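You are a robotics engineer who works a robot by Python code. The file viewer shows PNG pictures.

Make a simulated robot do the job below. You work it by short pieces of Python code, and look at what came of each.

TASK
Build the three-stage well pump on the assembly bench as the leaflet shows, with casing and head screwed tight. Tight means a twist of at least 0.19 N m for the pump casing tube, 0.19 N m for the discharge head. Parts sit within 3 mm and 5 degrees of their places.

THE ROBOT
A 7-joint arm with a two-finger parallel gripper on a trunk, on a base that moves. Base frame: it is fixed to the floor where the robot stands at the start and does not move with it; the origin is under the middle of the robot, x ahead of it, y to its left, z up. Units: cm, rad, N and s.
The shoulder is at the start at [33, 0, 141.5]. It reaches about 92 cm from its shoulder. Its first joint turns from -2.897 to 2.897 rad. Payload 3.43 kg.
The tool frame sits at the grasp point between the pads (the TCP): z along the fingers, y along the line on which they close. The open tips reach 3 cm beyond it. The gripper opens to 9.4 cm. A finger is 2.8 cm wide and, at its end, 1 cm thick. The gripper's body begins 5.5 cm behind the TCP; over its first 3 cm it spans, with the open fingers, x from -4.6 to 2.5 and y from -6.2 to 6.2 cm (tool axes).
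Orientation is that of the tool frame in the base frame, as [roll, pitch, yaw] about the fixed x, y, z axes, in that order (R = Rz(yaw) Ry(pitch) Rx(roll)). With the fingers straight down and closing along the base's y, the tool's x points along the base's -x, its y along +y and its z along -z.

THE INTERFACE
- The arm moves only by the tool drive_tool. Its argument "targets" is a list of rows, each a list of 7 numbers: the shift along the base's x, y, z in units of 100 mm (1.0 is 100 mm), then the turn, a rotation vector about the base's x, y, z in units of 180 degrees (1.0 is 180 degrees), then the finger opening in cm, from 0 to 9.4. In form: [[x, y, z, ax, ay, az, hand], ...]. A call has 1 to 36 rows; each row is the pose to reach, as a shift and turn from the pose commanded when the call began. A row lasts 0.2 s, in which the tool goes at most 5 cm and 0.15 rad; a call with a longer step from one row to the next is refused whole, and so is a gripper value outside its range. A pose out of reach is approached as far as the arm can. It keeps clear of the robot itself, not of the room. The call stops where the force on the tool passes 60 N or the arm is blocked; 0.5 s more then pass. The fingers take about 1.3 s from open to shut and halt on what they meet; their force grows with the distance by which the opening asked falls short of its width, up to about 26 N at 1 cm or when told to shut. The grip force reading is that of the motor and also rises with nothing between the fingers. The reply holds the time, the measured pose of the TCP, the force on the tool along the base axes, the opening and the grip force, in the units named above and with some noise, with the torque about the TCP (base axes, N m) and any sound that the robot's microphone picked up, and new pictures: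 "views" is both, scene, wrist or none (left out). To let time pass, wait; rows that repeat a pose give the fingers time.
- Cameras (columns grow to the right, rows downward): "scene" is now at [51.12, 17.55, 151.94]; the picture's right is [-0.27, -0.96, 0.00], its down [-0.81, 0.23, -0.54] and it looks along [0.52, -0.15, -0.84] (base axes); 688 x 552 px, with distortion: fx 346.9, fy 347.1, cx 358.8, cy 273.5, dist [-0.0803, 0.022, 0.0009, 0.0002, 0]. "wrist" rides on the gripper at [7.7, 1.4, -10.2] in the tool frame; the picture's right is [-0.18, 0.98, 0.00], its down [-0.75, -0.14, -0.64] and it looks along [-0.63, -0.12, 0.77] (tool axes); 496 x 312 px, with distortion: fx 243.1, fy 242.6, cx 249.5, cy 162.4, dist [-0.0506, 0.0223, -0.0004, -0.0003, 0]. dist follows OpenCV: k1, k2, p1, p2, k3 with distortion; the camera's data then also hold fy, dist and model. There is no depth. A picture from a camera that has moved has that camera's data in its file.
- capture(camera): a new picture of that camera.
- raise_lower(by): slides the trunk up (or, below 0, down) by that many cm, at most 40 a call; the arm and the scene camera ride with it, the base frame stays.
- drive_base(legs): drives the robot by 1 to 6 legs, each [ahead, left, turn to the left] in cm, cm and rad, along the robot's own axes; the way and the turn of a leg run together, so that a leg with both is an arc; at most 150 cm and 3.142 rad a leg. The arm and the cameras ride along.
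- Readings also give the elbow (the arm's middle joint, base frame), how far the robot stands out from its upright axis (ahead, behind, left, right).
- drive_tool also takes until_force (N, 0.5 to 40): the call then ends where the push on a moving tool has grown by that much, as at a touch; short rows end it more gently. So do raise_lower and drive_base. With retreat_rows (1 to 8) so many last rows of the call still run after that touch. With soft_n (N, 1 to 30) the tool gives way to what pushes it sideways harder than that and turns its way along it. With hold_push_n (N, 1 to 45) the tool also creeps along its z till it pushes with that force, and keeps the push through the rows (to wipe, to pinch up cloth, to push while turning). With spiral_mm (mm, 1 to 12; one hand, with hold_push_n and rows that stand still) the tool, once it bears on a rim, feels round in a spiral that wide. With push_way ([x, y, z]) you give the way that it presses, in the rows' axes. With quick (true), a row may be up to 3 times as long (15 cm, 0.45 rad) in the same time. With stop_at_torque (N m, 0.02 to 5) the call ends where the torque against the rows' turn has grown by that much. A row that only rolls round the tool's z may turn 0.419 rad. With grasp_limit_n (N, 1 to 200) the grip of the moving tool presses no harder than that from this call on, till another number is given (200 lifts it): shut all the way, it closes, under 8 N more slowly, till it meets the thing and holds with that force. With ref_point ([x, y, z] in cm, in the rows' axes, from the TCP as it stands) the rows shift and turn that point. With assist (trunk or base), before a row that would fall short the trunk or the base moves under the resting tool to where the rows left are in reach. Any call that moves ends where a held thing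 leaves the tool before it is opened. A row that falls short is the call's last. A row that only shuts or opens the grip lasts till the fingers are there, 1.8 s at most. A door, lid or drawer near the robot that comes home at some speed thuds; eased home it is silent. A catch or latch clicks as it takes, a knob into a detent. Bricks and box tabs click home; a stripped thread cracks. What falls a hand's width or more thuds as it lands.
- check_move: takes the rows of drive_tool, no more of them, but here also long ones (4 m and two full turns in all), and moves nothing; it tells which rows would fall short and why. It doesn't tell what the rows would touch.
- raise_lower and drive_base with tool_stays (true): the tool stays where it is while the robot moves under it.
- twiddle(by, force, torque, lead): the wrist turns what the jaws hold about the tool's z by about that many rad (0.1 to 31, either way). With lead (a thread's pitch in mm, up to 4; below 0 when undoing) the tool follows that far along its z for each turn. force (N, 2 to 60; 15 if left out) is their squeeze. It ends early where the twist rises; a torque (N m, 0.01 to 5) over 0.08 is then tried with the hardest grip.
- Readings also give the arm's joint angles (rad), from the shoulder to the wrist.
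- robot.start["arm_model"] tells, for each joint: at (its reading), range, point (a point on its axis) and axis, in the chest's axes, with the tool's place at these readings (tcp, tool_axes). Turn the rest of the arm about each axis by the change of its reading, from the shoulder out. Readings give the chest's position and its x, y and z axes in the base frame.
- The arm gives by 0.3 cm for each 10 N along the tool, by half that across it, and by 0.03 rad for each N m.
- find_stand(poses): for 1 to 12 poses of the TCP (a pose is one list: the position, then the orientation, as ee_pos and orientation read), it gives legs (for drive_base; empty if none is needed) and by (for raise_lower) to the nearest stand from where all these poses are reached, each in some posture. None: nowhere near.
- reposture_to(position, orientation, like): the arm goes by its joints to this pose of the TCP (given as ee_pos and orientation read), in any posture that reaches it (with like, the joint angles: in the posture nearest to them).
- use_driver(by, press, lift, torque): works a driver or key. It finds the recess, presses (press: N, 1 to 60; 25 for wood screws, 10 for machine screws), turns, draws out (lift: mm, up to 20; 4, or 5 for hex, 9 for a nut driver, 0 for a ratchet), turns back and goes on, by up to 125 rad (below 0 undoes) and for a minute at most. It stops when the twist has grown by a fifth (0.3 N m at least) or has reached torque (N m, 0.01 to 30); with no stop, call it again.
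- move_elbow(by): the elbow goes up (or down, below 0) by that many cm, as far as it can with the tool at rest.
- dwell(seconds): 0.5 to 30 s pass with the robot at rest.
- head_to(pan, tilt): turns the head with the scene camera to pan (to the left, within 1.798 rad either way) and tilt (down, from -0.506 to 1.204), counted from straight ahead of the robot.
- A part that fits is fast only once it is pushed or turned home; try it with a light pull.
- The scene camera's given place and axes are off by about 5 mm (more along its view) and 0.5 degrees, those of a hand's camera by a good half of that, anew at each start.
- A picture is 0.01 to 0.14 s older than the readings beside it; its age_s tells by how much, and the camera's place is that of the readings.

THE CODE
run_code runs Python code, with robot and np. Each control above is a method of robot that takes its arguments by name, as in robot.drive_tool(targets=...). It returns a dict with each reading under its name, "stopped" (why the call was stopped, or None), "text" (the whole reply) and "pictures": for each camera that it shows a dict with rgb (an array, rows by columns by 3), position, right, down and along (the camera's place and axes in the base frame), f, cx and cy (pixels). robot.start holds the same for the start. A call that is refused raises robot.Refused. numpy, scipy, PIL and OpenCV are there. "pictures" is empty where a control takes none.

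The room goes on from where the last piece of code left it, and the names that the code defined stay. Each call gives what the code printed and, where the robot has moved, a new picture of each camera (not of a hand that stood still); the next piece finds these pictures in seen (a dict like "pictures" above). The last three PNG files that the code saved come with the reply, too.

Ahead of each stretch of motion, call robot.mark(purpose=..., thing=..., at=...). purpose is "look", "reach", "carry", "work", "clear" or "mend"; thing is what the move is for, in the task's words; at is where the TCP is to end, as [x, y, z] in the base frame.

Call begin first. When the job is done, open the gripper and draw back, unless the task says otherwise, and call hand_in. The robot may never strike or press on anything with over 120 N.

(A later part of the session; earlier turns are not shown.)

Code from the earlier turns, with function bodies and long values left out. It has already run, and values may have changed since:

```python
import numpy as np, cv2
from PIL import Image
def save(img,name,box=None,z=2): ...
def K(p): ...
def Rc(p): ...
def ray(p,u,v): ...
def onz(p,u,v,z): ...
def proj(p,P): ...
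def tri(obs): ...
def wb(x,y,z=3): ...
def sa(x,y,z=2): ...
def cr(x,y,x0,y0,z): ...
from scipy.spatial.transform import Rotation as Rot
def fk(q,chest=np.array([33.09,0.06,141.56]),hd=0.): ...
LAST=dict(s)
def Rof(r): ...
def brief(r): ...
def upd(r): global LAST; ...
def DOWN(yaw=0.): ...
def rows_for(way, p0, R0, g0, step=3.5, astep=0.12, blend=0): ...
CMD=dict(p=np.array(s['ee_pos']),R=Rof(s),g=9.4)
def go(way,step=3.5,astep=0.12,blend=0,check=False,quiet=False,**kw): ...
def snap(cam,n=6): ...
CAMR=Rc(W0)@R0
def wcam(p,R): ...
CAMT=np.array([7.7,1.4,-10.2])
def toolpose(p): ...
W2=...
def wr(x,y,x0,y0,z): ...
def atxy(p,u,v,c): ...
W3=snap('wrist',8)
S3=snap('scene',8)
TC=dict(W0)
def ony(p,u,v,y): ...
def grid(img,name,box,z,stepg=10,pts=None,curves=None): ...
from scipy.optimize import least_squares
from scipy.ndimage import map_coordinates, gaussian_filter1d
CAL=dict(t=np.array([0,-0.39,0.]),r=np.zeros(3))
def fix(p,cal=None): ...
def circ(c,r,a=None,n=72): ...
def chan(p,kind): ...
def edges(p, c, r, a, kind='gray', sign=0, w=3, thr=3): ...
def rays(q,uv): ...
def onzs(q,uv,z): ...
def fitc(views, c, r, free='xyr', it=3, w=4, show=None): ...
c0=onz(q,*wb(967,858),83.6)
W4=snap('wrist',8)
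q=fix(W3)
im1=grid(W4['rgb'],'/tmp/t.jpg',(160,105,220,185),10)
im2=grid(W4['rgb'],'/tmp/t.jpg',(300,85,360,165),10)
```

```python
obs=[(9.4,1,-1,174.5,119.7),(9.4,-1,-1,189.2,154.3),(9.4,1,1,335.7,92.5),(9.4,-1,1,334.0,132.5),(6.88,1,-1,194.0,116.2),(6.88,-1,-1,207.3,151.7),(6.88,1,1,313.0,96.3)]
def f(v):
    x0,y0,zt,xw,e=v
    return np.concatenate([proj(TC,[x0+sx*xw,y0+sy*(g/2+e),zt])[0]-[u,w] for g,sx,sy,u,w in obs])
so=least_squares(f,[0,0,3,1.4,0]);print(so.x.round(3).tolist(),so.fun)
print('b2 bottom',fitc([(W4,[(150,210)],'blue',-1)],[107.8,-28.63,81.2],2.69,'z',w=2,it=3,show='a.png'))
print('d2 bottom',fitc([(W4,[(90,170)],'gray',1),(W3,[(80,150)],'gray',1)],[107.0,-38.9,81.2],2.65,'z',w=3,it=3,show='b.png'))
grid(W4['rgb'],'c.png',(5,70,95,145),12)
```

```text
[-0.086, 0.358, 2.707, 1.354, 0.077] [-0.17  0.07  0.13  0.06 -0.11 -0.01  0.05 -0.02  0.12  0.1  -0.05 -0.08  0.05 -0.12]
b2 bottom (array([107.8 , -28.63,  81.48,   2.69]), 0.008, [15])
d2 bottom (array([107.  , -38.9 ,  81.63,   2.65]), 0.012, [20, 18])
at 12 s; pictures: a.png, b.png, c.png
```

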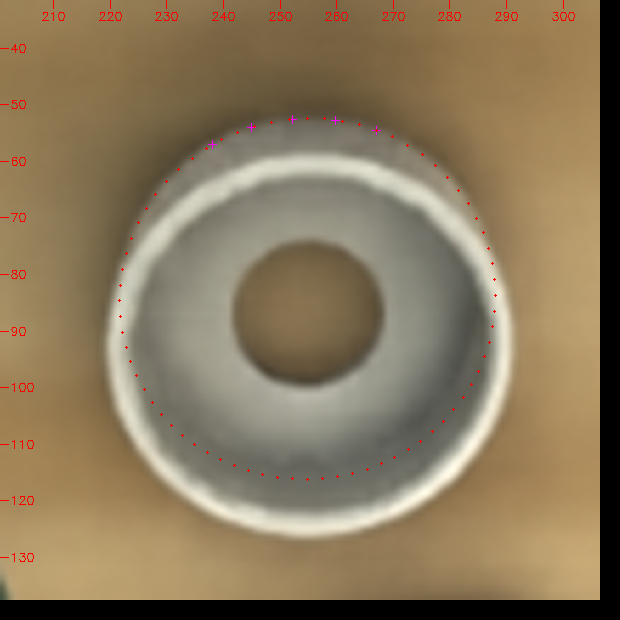

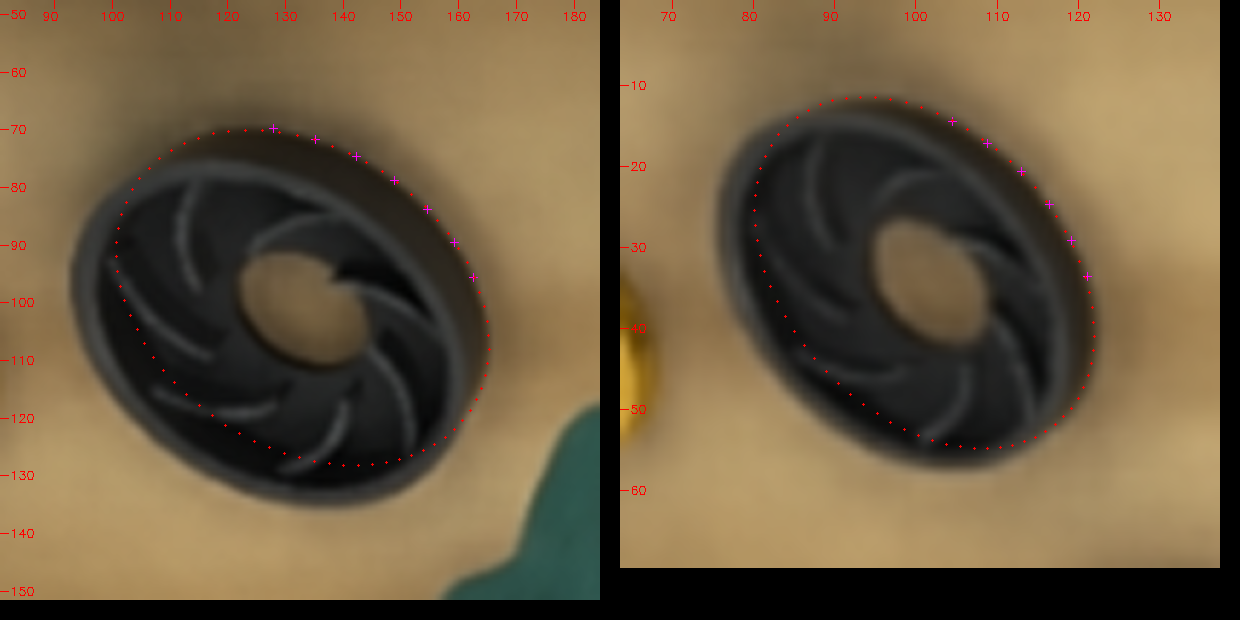

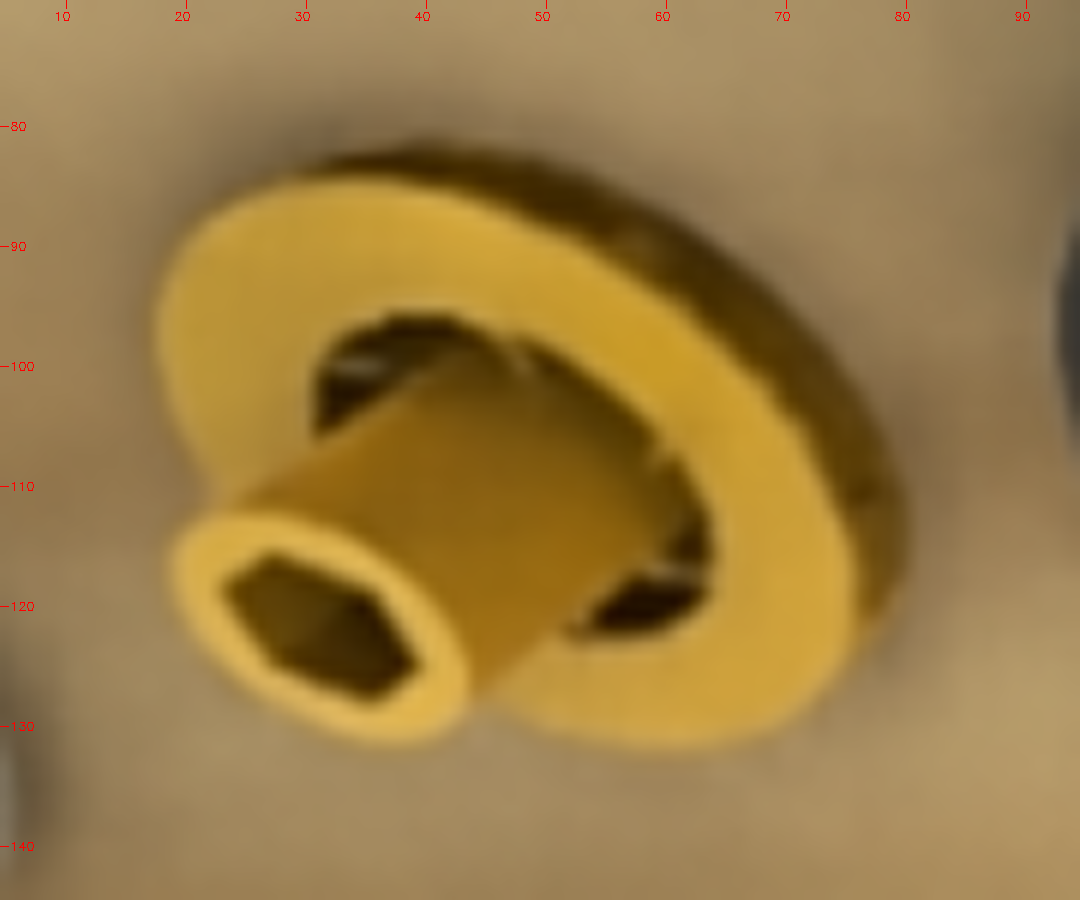

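```python
CAL['t']=np.array([0.086,-0.358,0])
def sync(w=None):
    w=w or robot.capture(camera='wrist')['pictures']['wrist'];CMD['p'],CMD['R']=toolpose(w);return CMD['p']
def rep(w):
    p,R=toolpose(w);print('tool',p.round(3).tolist(),'rot mrad',((R*DOWN(0).inv()).as_rotvec()*1000).round(1).tolist())
def grip(g,n=1,**kw):
    r=upd(robot.drive_tool(targets=[[0,0,0,0,0,0,g]]*n,**kw));CMD['g']=g;brief(r);return r
b2=fitc([(W3,[(-130,120)],'blue',-1),(W4,[(-180,180)],'blue',-1)],[107.73,-28.6,83.1],2.72,'xyzr')[0];print(b2)
sync()
robot.mark(purpose='reach',thing='first stage bowl',at=[b2[0],b2[1],84.8])
go([([b2[0],b2[1],84.8],DOWN(0),6.6)],step=2.2)
W5=snap('wrist',6);rep(W5)
grip(0,grasp_limit_n=18)
W6=snap('wrist',6);rep(W6)
grid(W6['rgb'],'a.png',(170,60,350,200),7)
print(fitc([(W3,[(-130,120)],'blue',-1),(W4,[(-180,180)],'blue',-1),(W5,[(-50,50),(130,230)],'blue',-1)],b2[:3],2.72,'xyzr'))
print(fitc([(W6,[(-50,50),(130,230)],'blue',-1)],b2[:3],2.72,'xyr',show='b.png'))
```

```text
[107.73 -28.59  83.1    2.72]
t 13.8 pos [107.73, -28.54, 84.94] ori [-3.135, -0.003, -3.137] F [-0.4, 0.6, -0.2] M [0.01, -0.01, -0.02] open 6.6 gf 0.0 
  q [-0.951, 0.944, 1.948, 1.496, -0.939, -1.22, -0.789] elbow [88.98, -4.44, 118.89] stopped None
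tool [107.809, -28.51, 84.965] rot mrad [-5.4, 0.4, 1.9]
t 17.0 pos [107.76, -28.61, 85.26] ori [-3.13, -0.008, -3.135] F [-0.8, 0.4, 10.0] M [-0.2, 0.17, -0.02] open 0.93 gf 15.7 
  q [-0.951, 0.948, 1.941, 1.501, -0.946, -1.229, -0.785] elbow [89.1, -4.27, 118.9] stopped None
tool [107.773, -28.591, 85.294] rot mrad [-11.3, 6.8, 2.0]
(array([107.72, -28.59,  83.1 ,   2.72]), 0.01, [63, 90, 2])
(array([107.96, -29.28,  83.1 ,   2.65]), 0.02, [15])
at 17 s; pictures: scene, wrist, a.png, b.png
```

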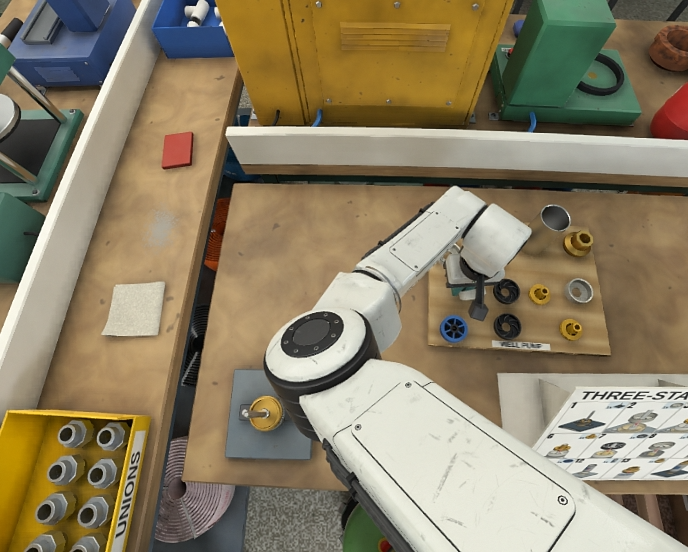

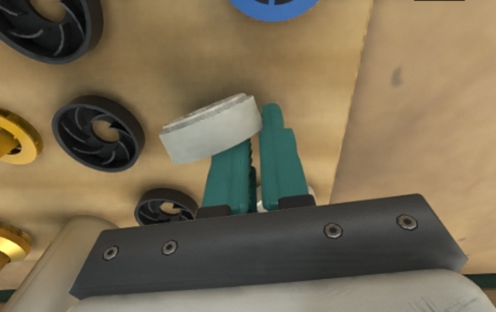

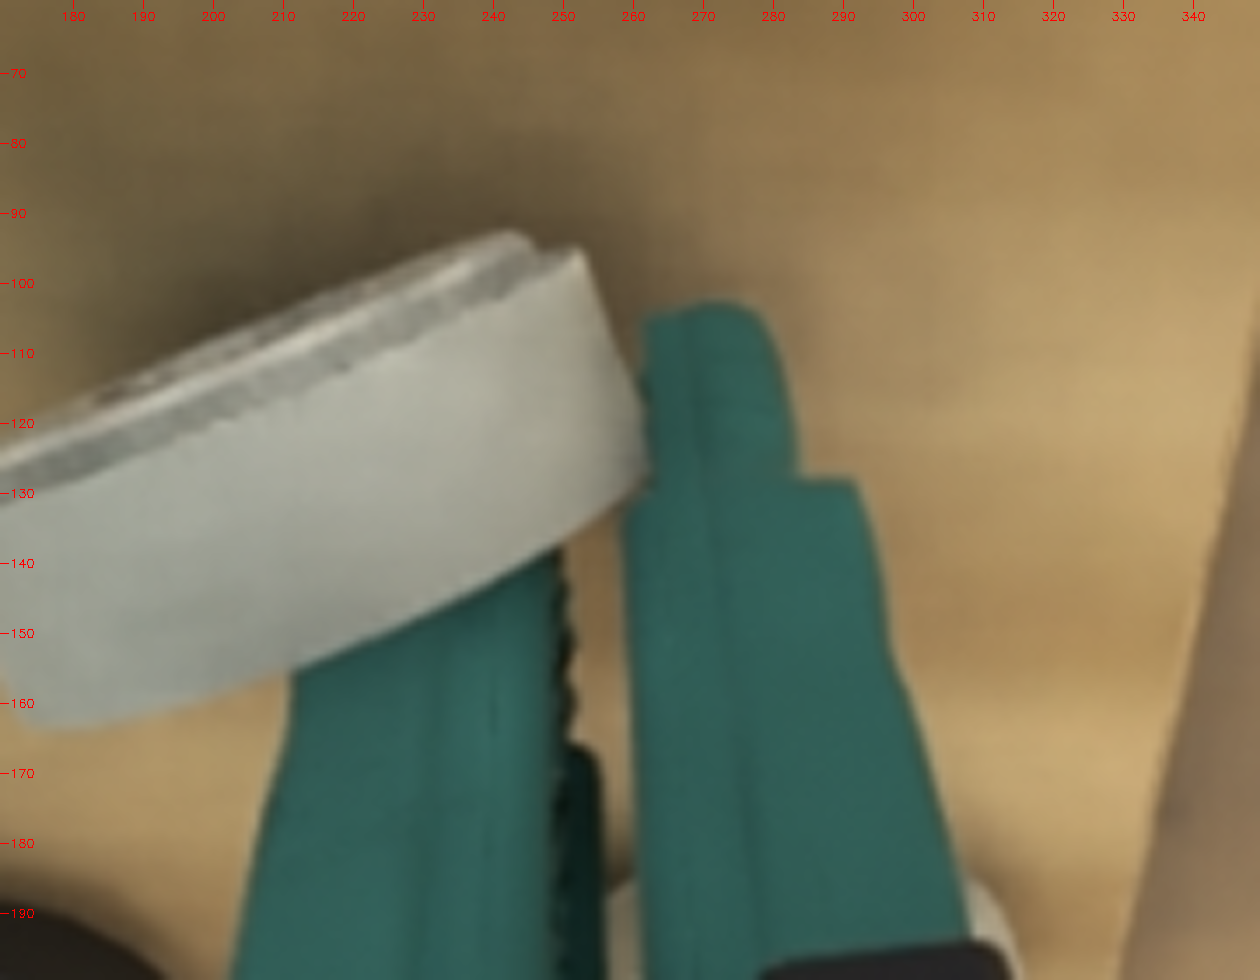

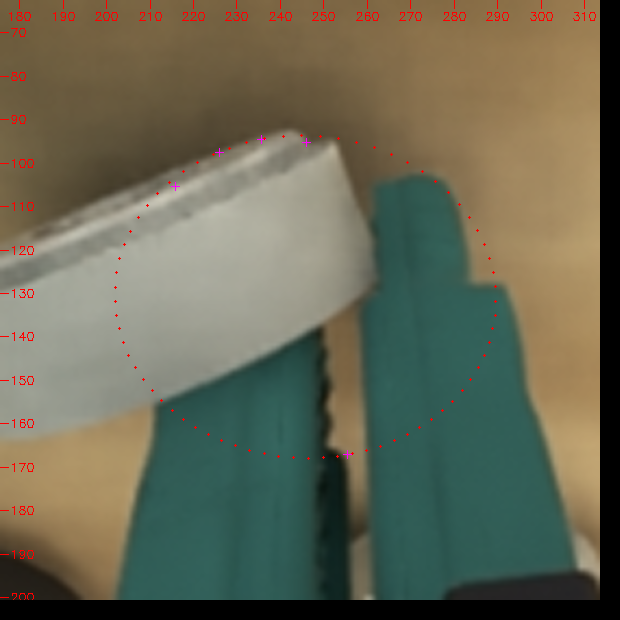

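```python
q=fix(W5)
grid(W5['rgb'],'a.png',(150,50,370,220),6,curves=[proj(q,circ([107.73,-28.59,83.1],2.72))])
grid(W6['rgb'],'b.png',(130,50,350,220),6)
S6=snap('scene',6)
grid(S6['rgb'],'c.png',(420,230,540,345),9)
print(LAST['text'])
```

```text
time_s: 17.0
ee_pos: [107.76, -28.61, 85.26]
orientation: [-3.13, -0.008, -3.135]
wrist_force: [-0.8, 0.4, 10.0]
mean force: [0.02, -0.44, 4.13]
moment: [-0.2, 0.17, -0.02]
opening: 0.93
gripper_force: 15.7
joint angles: [-0.951, 0.948, 1.941, 1.501, -0.946, -1.229, -0.785]
elbow: [89.1, -4.27, 118.9]
joints allow a turn about the tool's z of: [4.014, -2.967]
trunk travel left (down, up): [-61.1, -0.1]
robot x, y, heading: [35.55, -26.0, -0.004]
stands out: [81.8, 45.0, 34.3, 34.4]
chest position: [69.03, -26.24, 141.53]
chest axes: [[1.0, -0.0027, 0.0001], [0.0027, 1.0, -0.0001], [-0.0001, 0.0001, 1.0]]
head pan, tilt: [-0.051, 1.201]
at 17 s; pictures: a.png, b.png, c.png
```

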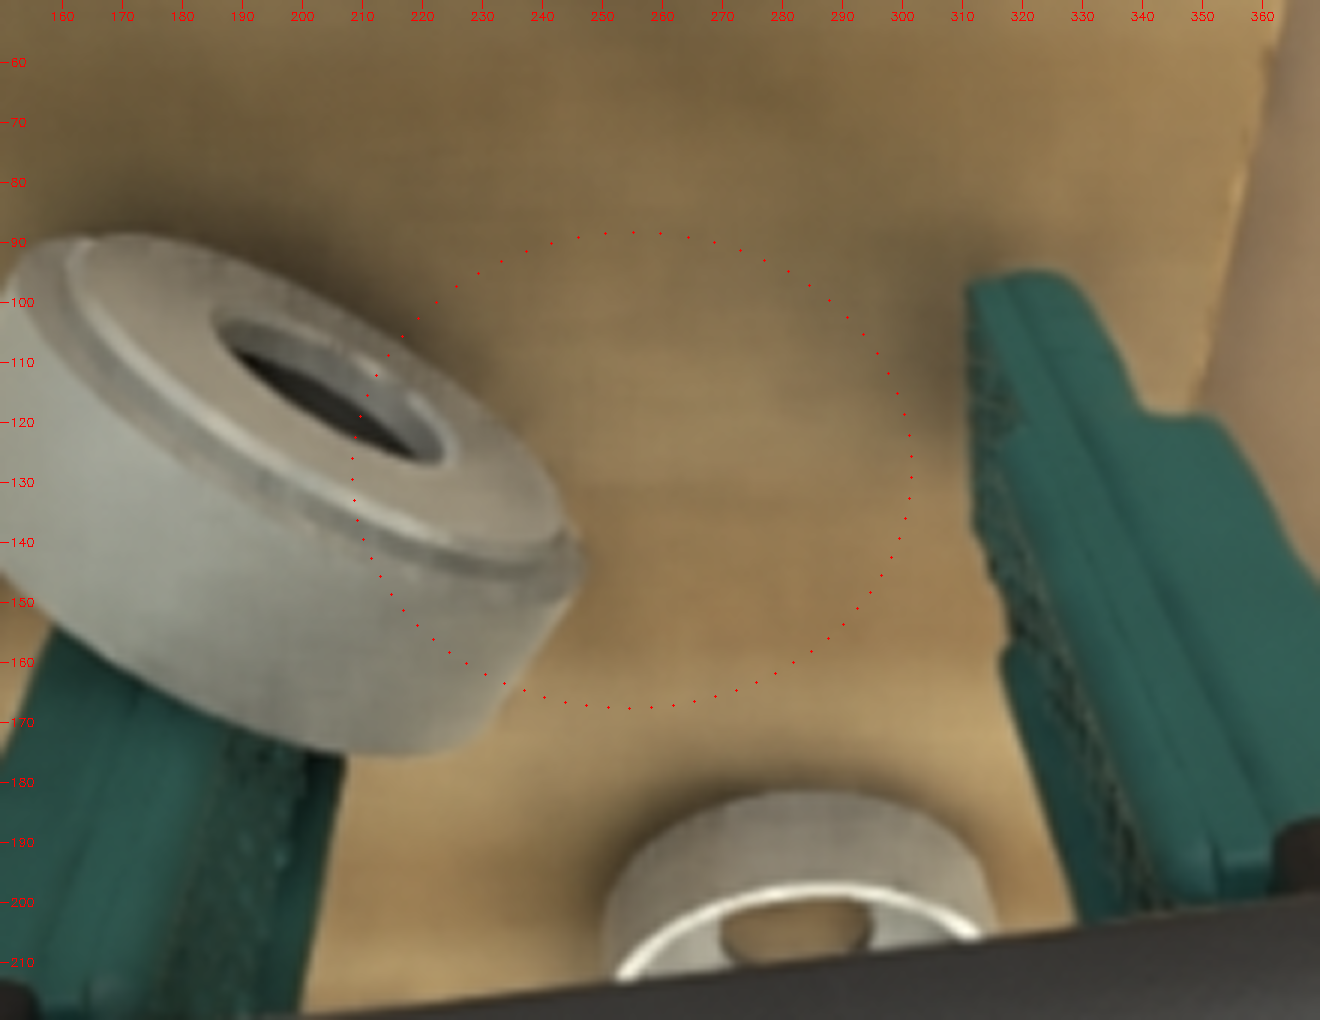

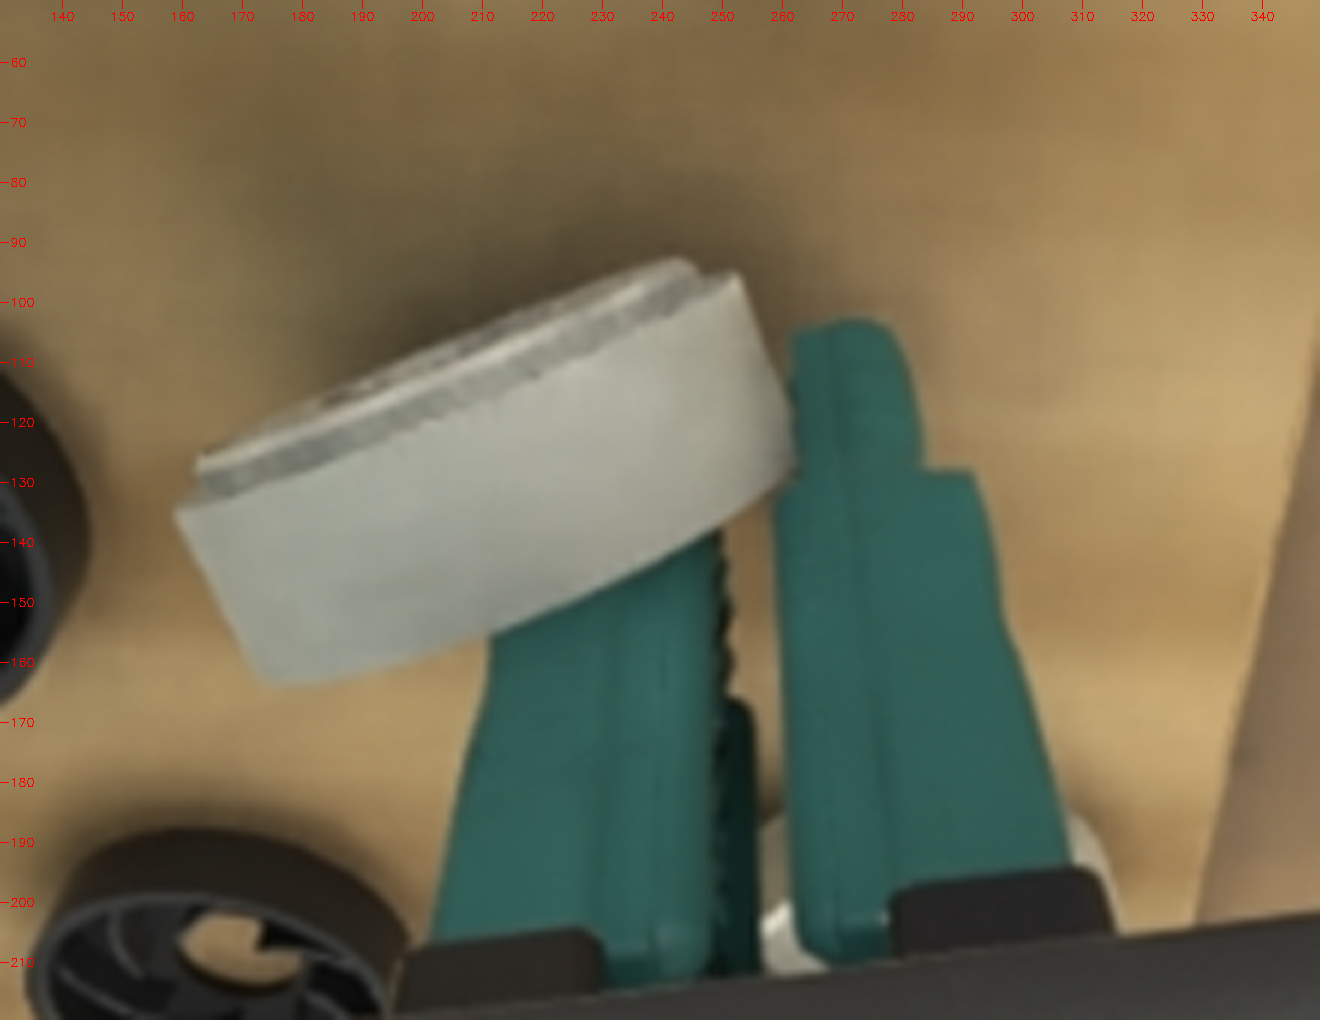

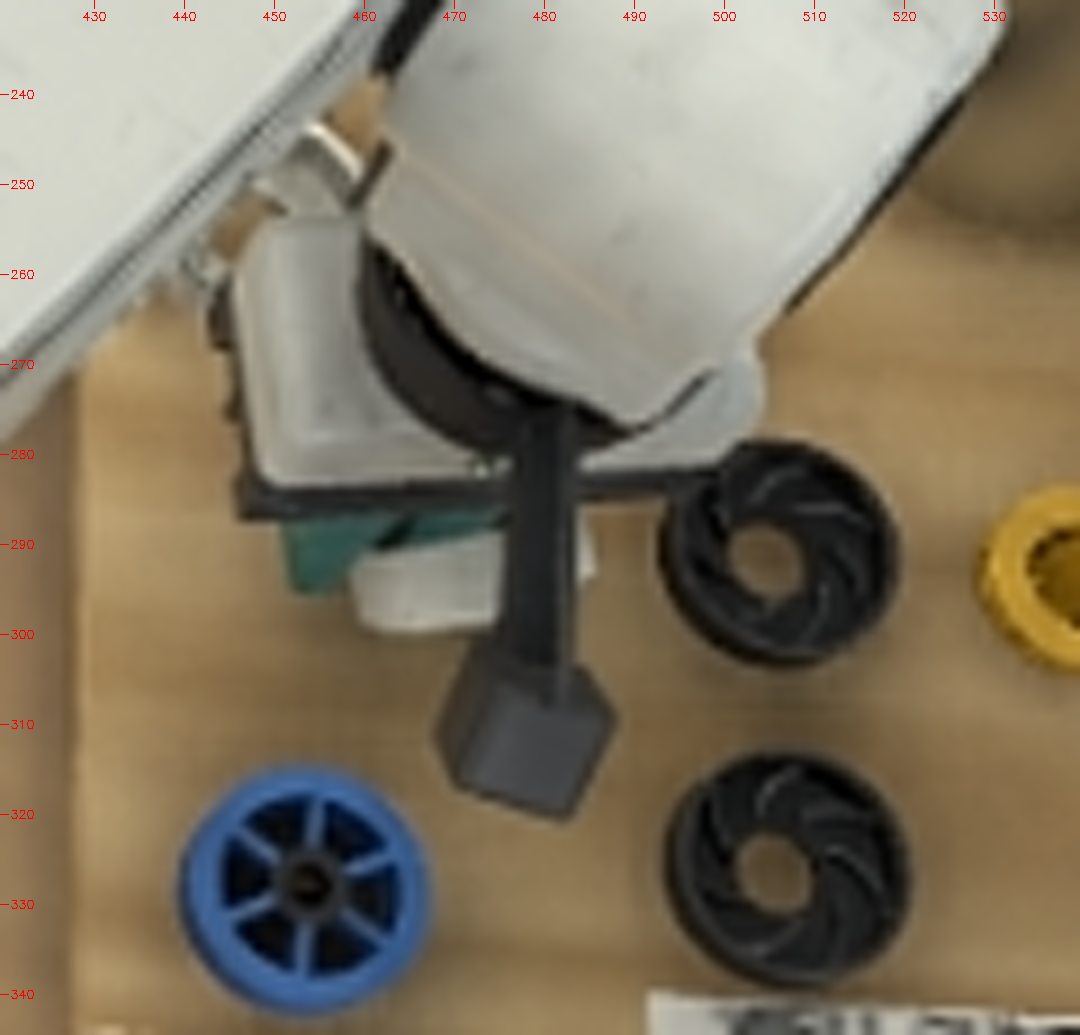

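```python
robot.mark(purpose='mend',thing='first stage bowl',at=[107.7,-28.6,89.5])
rows=[[0,0,0.02,0,0,0,2.4],[0,0,0.04,0,0,0,2.4],[0,0,0.05,0,0,0,2.4],[0,0,0.06,0,0,0,2.4],[0,0,0.07,0,0,0,2.4]]
rows+=[[0,0,float(z),0,0,0,2.4] for z in (0.09,0.115,0.14,0.17,0.2,0.24,0.29,0.35,0.42,0.47)]
r=upd(robot.drive_tool(targets=rows));brief(r);CMD['g']=2.4
print([l for l in r['text'].split('\n') if 'sound' in l or 'hear' in l])
W7=snap('wrist',6);rep(W7);sync(W7)
grid(W7['rgb'],'a.png',(110,0,330,170),6)
```

```text
t 20.4 pos [107.77, -28.64, 89.83] ori [-3.136, 0.0, -3.137] F [0.4, -1.2, -0.2] M [-0.01, 0.02, 0.0] open 2.41 gf 0.1 
  q [-0.97, 1.016, 1.922, 1.628, -0.976, -1.304, -0.848] elbow [89.37, -2.79, 120.86] stopped None
[]
tool [107.734, -28.448, 89.761] rot mrad [-4.1, -2.0, 3.1]
at 20 s; pictures: scene, wrist, a.png
```

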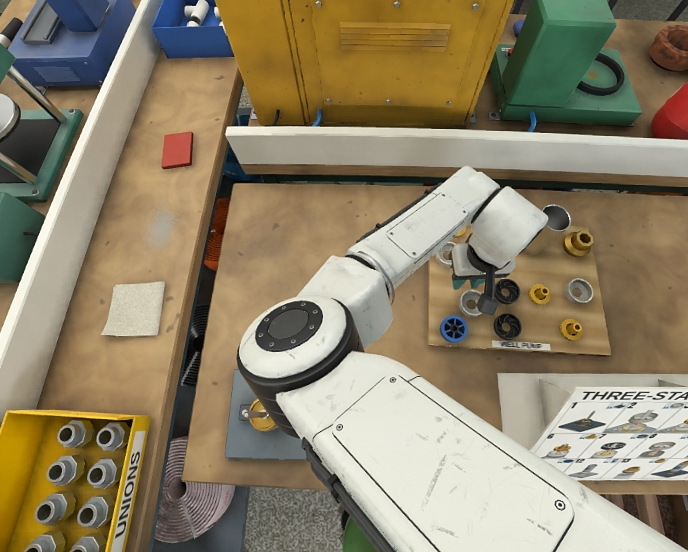

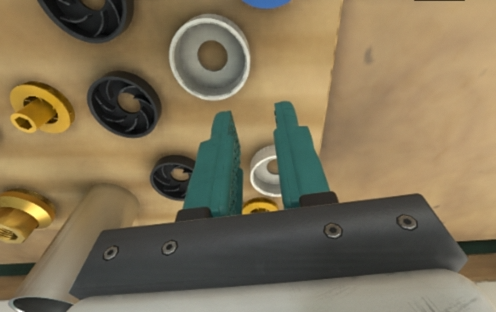

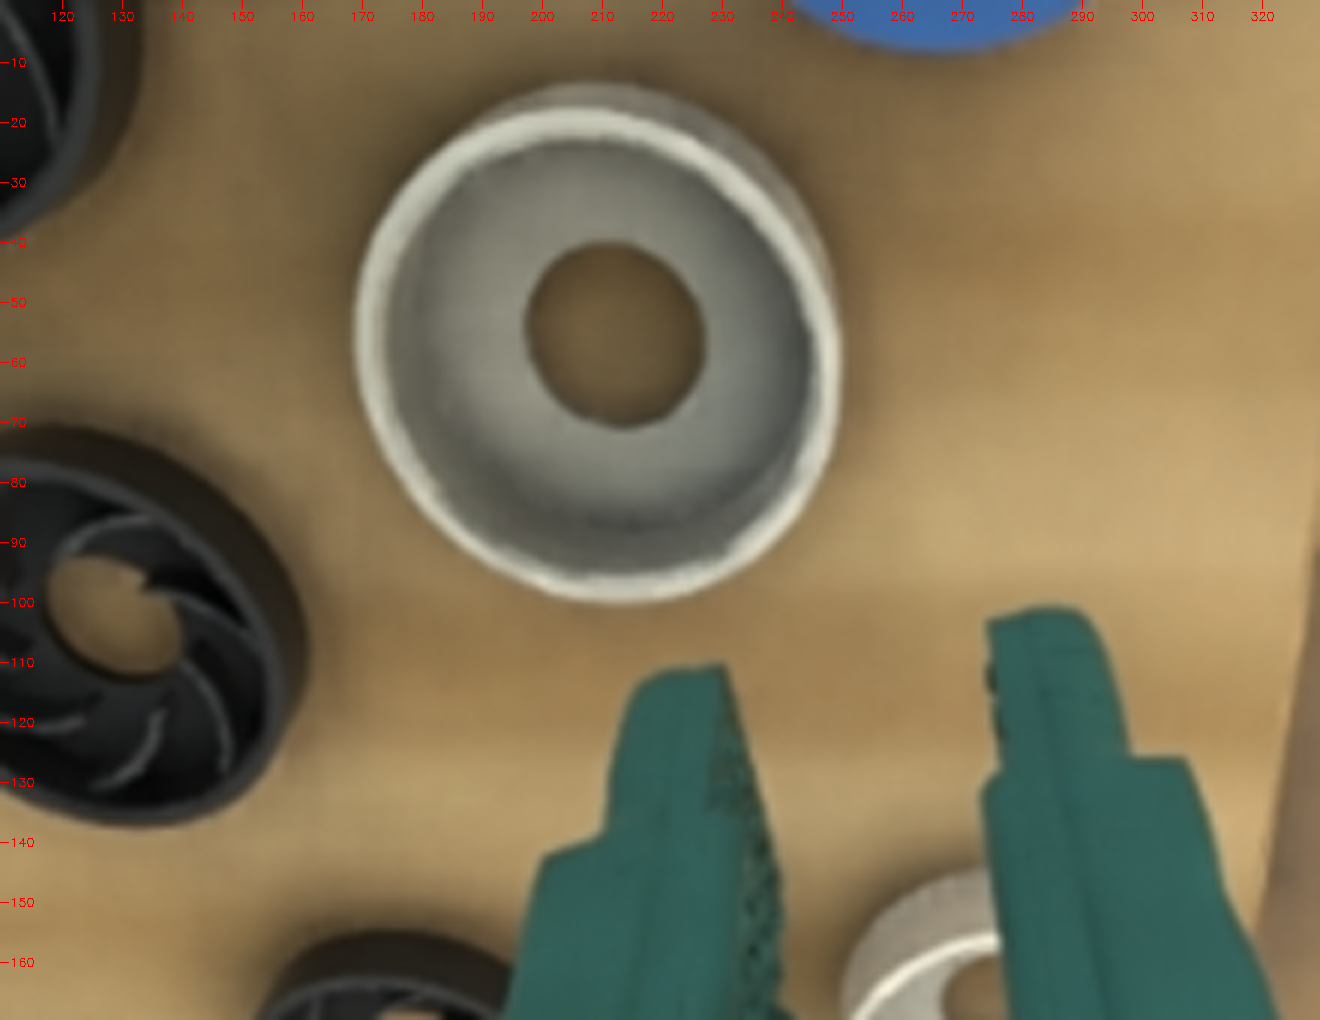

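```python
b2=fitc([(W7,[(-180,180)],'blue',-1)],onz(fix(W7),209,59,83.1),2.72,'xyr');print(b2);b2=b2[0]
for w in (W3,W4,W5,W6,W7): print(fitc([(w,[(-140,20)],'gray',1)],[106.95,-38.9,82.89],2.64,'xy'))
print('d3',fitc([(W7,[(-120,20)],'gray',1),(W5,[(-120,20)],'gray',1)],onz(fix(W5),50,20,82.89),2.64,'xy',w=8,it=5))
print('blue',fitc([(W7,[(-60,60)],'rb',1),(W5,[(-70,70)],'rb',1)],onz(fix(W7),266,8,82.9)-[2.7,0,0],2.68,'xy',w=8,it=5))
_rf=rows_for
def rows_for(way,p0,R0,g0,step=3.5,astep=0.12,blend=0):
    rows=_rf(way,p0,R0,g0,step,astep,blend)
    # the opening changes in single steps, at the start of each leg
    idx=_rf([(w[0],w[1],i+1) for i,w in enumerate(way)],p0,R0,0,step,astep,blend)
    for a,b in zip(rows,idx): a[6]=float(way[min(max(int(np.ceil(b[6]-1e-6))-1,0),len(way)-1)][2])
    return rows
YW=np.radians(-35)
robot.mark(purpose='reach',thing='first stage bowl',at=[b2[0],b2[1],84.8])
go([([b2[0],b2[1],88.0],DOWN(YW),7.2)],step=1.5,astep=.11)
W8=snap('wrist',6);rep(W8)
print(fitc([(W8,[(-180,180)],'blue',-1)],b2[:3],2.72,'xyr',show='a.png'))
```

```text
(array([104.65, -31.07,  83.1 ,   2.72]), 0.006, [90])
(array([106.92, -38.82,  82.89,   2.64]), 0.013, [36])
(array([106.89, -38.9 ,  82.89,   2.64]), 0.009, [40])
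(array([107.02, -38.99,  82.89,   2.64]), 0.018, [40])
(array([106.86, -38.92,  82.89,   2.64]), 0.011, [40])
(array([106.88, -38.87,  82.89,   2.64]), 0.01, [40])
d3 (array([ 99.48, -37.23,  82.89,   2.64]), 0.037, [21, 17])
blue (array([ 99.66, -26.41,  82.9 ,   2.68]), 0.005, [3, 23])
t 22.3 pos [104.62, -31.01, 87.88] ori [3.137, 0.0, 2.533] F [-0.6, -0.2, -0.5] M [-0.01, -0.01, 0.05] open 7.17 gf 0.1 
  q [-0.885, 1.07, 2.056, 1.665, -0.981, -1.203, -0.414] elbow [91.53, -4.09, 122.16] stopped None
tool [104.503, -31.024, 87.894] rot mrad [2.9, -0.6, -612.1]
(array([104.64, -31.14,  83.1 ,   2.74]), 0.005, [89])
at 22 s; pictures: scene, wrist, a.png
```

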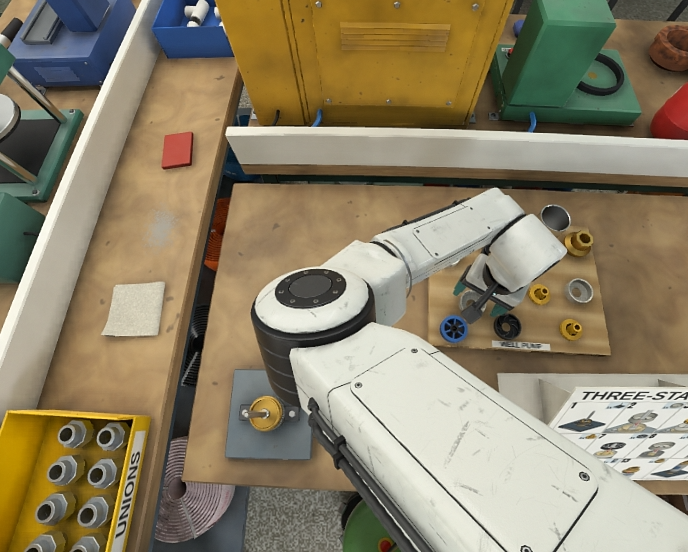

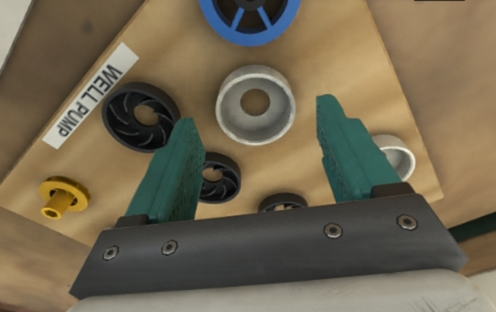

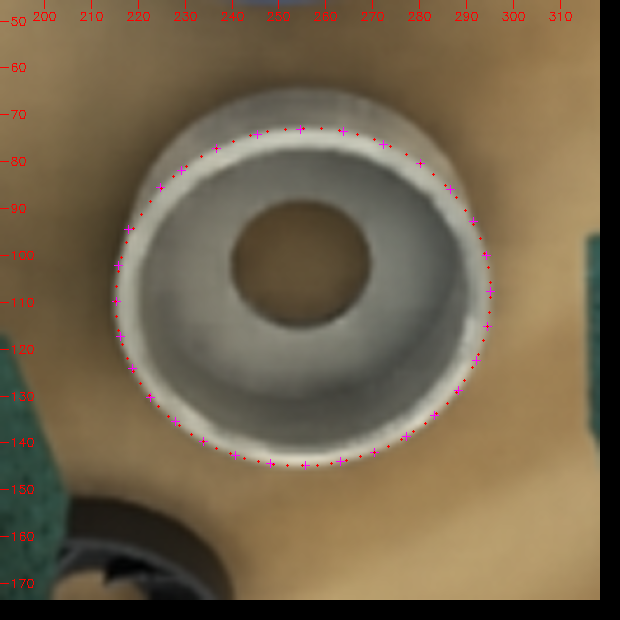

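```python
tgt=np.array([104.72,-31.03,84.85])
go([(tgt,DOWN(YW),7.2)],step=.5,until_force=3)
W9=snap('wrist',6);rep(W9)
a0=np.degrees(YW)
f9=fitc([(W9,[(a0-60,a0+60),(a0+120,a0+240)],'blue',-1)],b2[:3],2.72,'xyr',show='a.png');print(f9)
if f9[1]<.02 and f9[2][0]>45 and np.linalg.norm(f9[0][:2]-b2[:2])<.3 and not LAST['stopped']:
    grip(4.2,grasp_limit_n=18)
    W10=snap('wrist',6);rep(W10)
    print(fitc([(W10,[(a0-60,a0+60),(a0+120,a0+240)],'blue',-1)],b2[:3],2.72,'xyr',show='b.png'))
```

```text
t 24.3 pos [104.51, -31.03, 84.66] ori [3.137, 0.0, 2.533] F [0.3, 0.0, -0.2] M [0.02, 0.02, -0.02] open 7.17 gf 0.0 
  q [-0.873, 1.019, 2.072, 1.578, -0.955, -1.155, -0.379] elbow [91.27, -5.23, 120.7] stopped None
tool [104.659, -31.136, 84.743] rot mrad [3.2, -0.6, -609.2]
(array([104.7 , -31.25,  83.1 ,   2.73]), 0.006, [59])
t 25.4 pos [104.56, -31.13, 84.73] ori [3.137, 0.0, 2.533] F [-0.6, 0.6, 0.7] M [-0.01, 0.03, -0.02] open 5.23 gf 16.9 
  q [-0.874, 1.019, 2.073, 1.58, -0.955, -1.155, -0.379] elbow [91.27, -5.23, 120.7] stopped None
tool [104.603, -31.121, 84.762] rot mrad [2.8, -0.3, -609.5]
(array([104.72, -31.24,  83.1 ,   2.73]), 0.006, [59])
at 25 s; pictures: scene, wrist, a.png, b.png
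```

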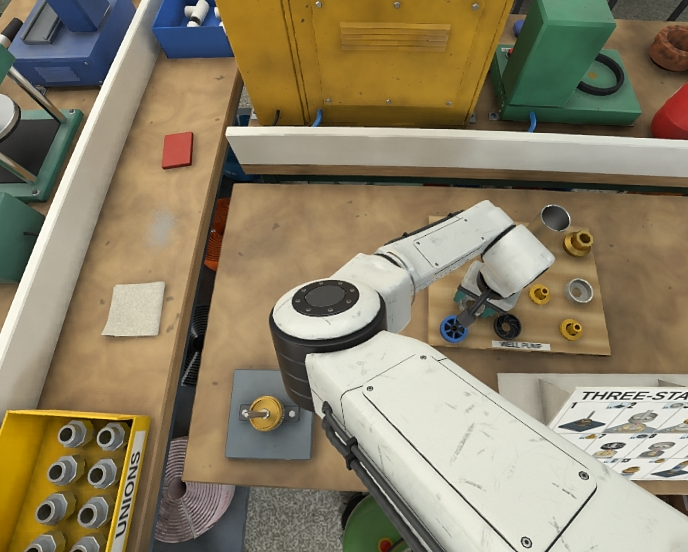

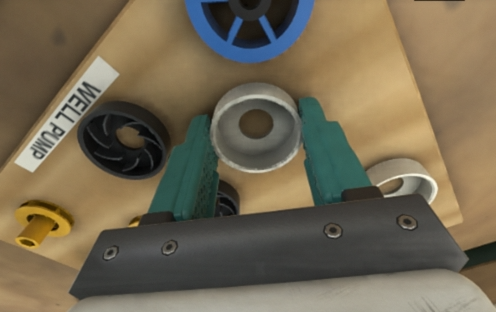

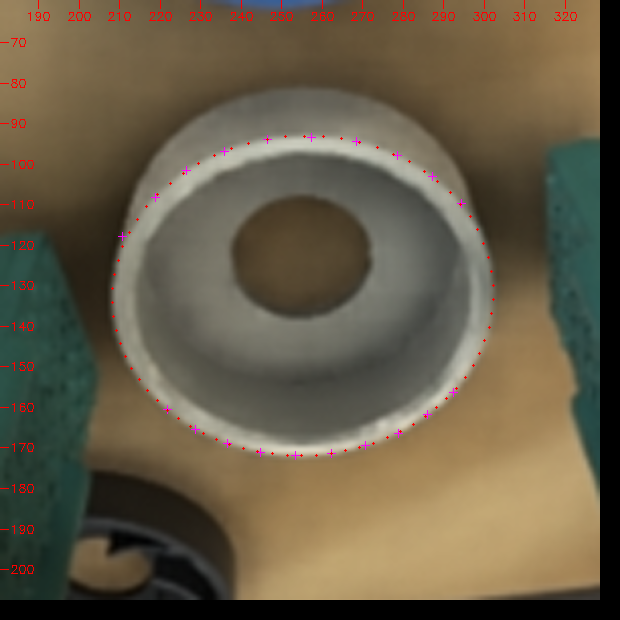

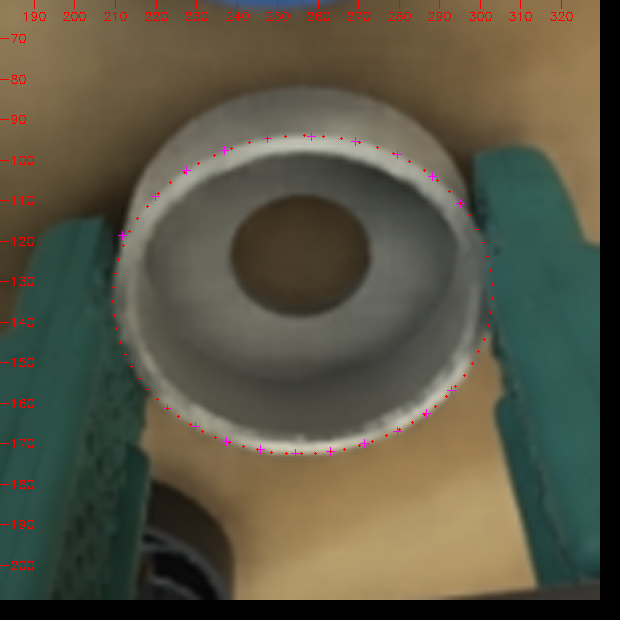

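```python
def intool(w,P):
    p,R=toolpose(w);return R.inv().apply(np.array(P[:3])-p)
def TV(w):
    o=dict(w);o['position']=DOWN(0).apply(CAMT);o['right'],o['down'],o['along']=DOWN(0).apply(CAMR);return o
HB=fitc([(TV(W10),[(-60,60),(120,240)],'blue',-1)],[0.15,0,-1.66],2.73,'xyr');print(HB)
sync(W10)
robot.mark(purpose='carry',thing='first stage bowl',at=[85.3,10,89.7])
way=[([104.6,-31.1,90],DOWN(YW),4.2),([97,-12,103],DOWN(-.15),4.2),([88.3,7,103],DOWN(0),4.2)]
c=go(way,check=True,blend=1)
if 'every row' in c['text']:
    go(way,blend=1)
    W11=snap('wrist',10);rep(W11);S11=snap('scene',6)
    print(fitc([(TV(W11),[(-60,60),(120,240)],'blue',-1)],[0.15,0,-1.66],2.73,'xyr'))
    grid(W11['rgb'],'a.png',(215,0,335,110),10)
```

```text
(array([ 0.17, -0.04, -1.66,  2.73]), 0.006, [59])
16 every row is in reach
t 29.2 pos [88.23, 6.91, 103.07] ori [-3.139, -0.003, 3.139] F [-0.2, -0.7, 0.4] M [0.0, 0.01, 0.01] open 5.23 gf 16.6 
  q [-1.925, 1.553, 2.072, 1.871, -1.393, -1.101, 0.009] elbow [59.61, 9.73, 139.32] stopped None
tool [88.304, 6.987, 103.107] rot mrad [-3.2, -0.3, -6.6]
(array([ 0.11, -0.04, -1.66,  2.78]), 0.009, [37])
at 29 s; pictures: scene, wrist, a.png
```

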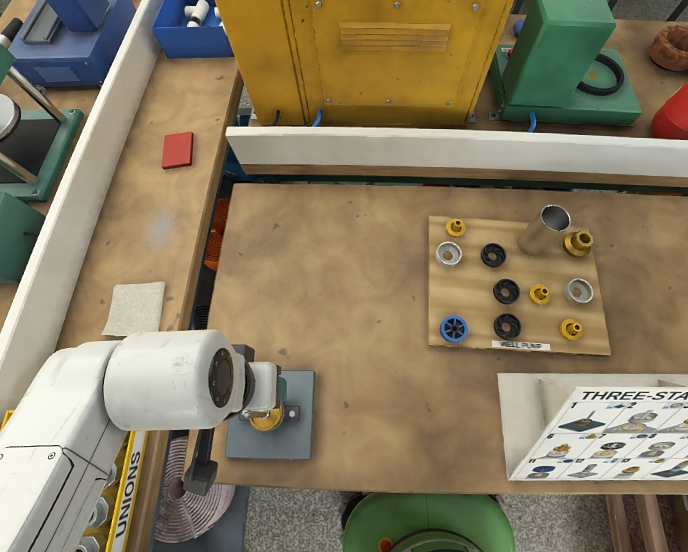

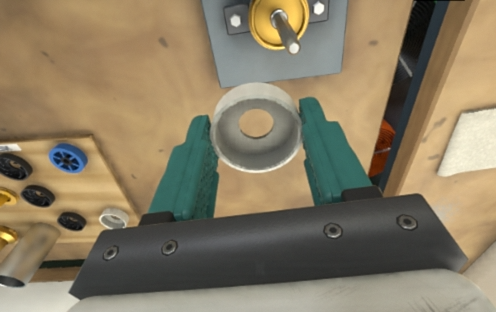

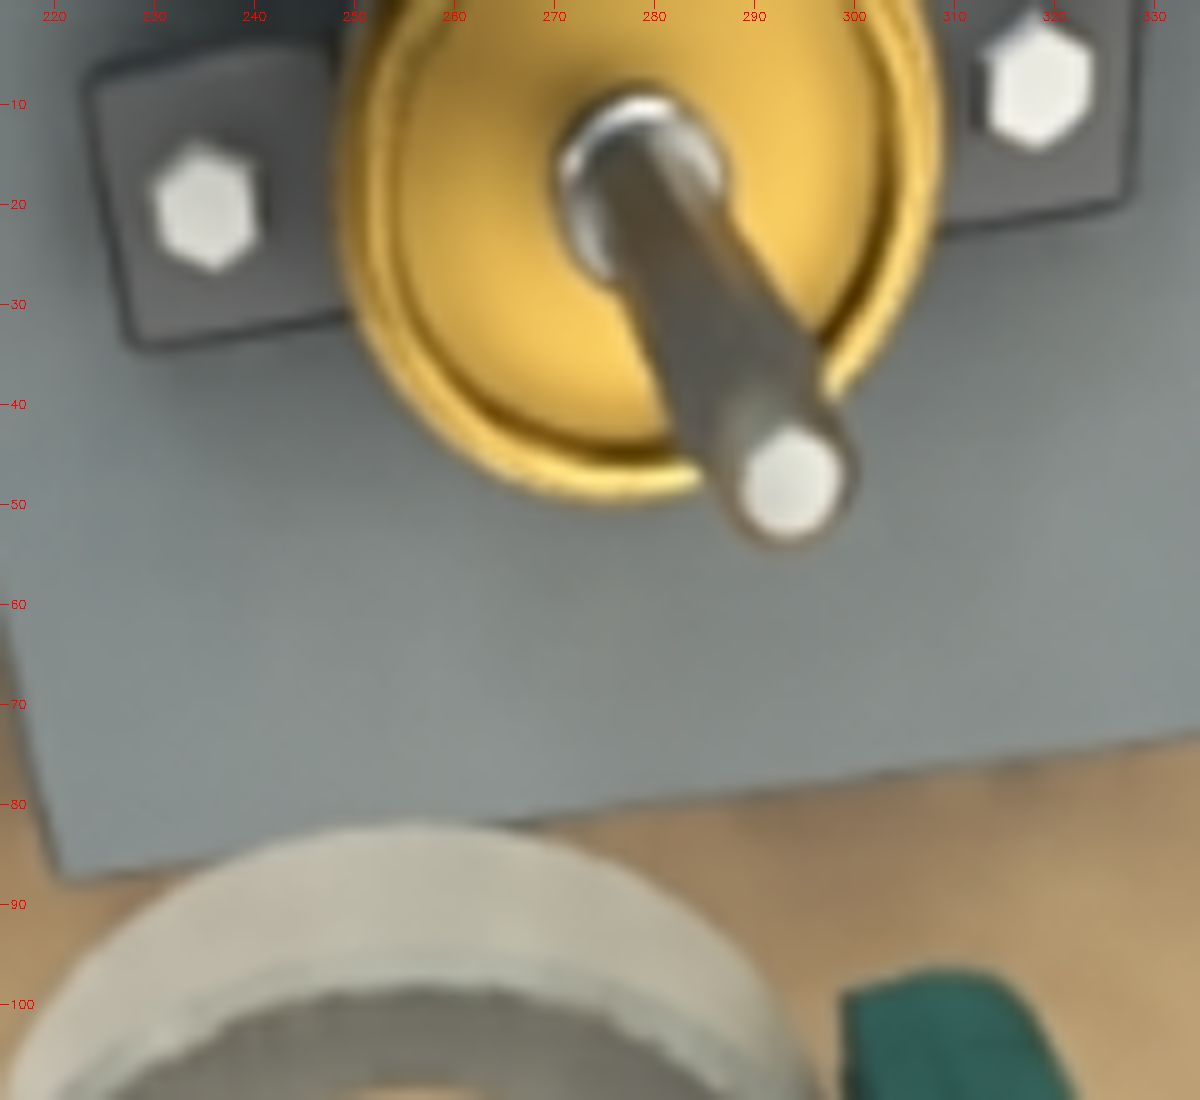

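```python
q2,q11=fix(W2),fix(W11)
print('tip',tri([(q11,293.7,47.7),(q2,*wr(240,384,170,100,8))]))
print('collar',tri([(q11,278.9,18.7),(q2,*wr(323,752,170,100,8))]))
a=tri([(q11,235.1,20.4),(q2,*wr(572,798,170,100,8))]);b=tri([(q11,318.5,8.2),(q2,*wr(104,856,170,100,8))]);print(a,b,(a[0]+b[0])/2)
print('rim',fitc([(W11,[(-100,0),(40,100)],'rb',-1),(W2,[(-80,-15),(25,80)],'rb',-1)],[85.3,10,86.3],3.0,'xyzr',show='a.png'))
grid(W11['rgb'],'b.png',(0,120,160,300),6)
grid(S11['rgb'],'c.png',(420,195,620,365),6)
```

```text
tip (array([85.16, 10.01, 96.86]), [0.04, 0.04])
collar (array([85.05,  9.99, 87.03]), [0.04, 0.04])
(array([84.82,  5.63, 84.28]), [0.03, 0.03]) (array([85.34, 14.36, 84.09]), [0.03, 0.03]) [85.08 10.   84.18]
rim (array([85.  ,  9.97, 86.88,  2.88]), 0.013, [40, 31])
at 29 s; pictures: a.png, b.png, c.png
```

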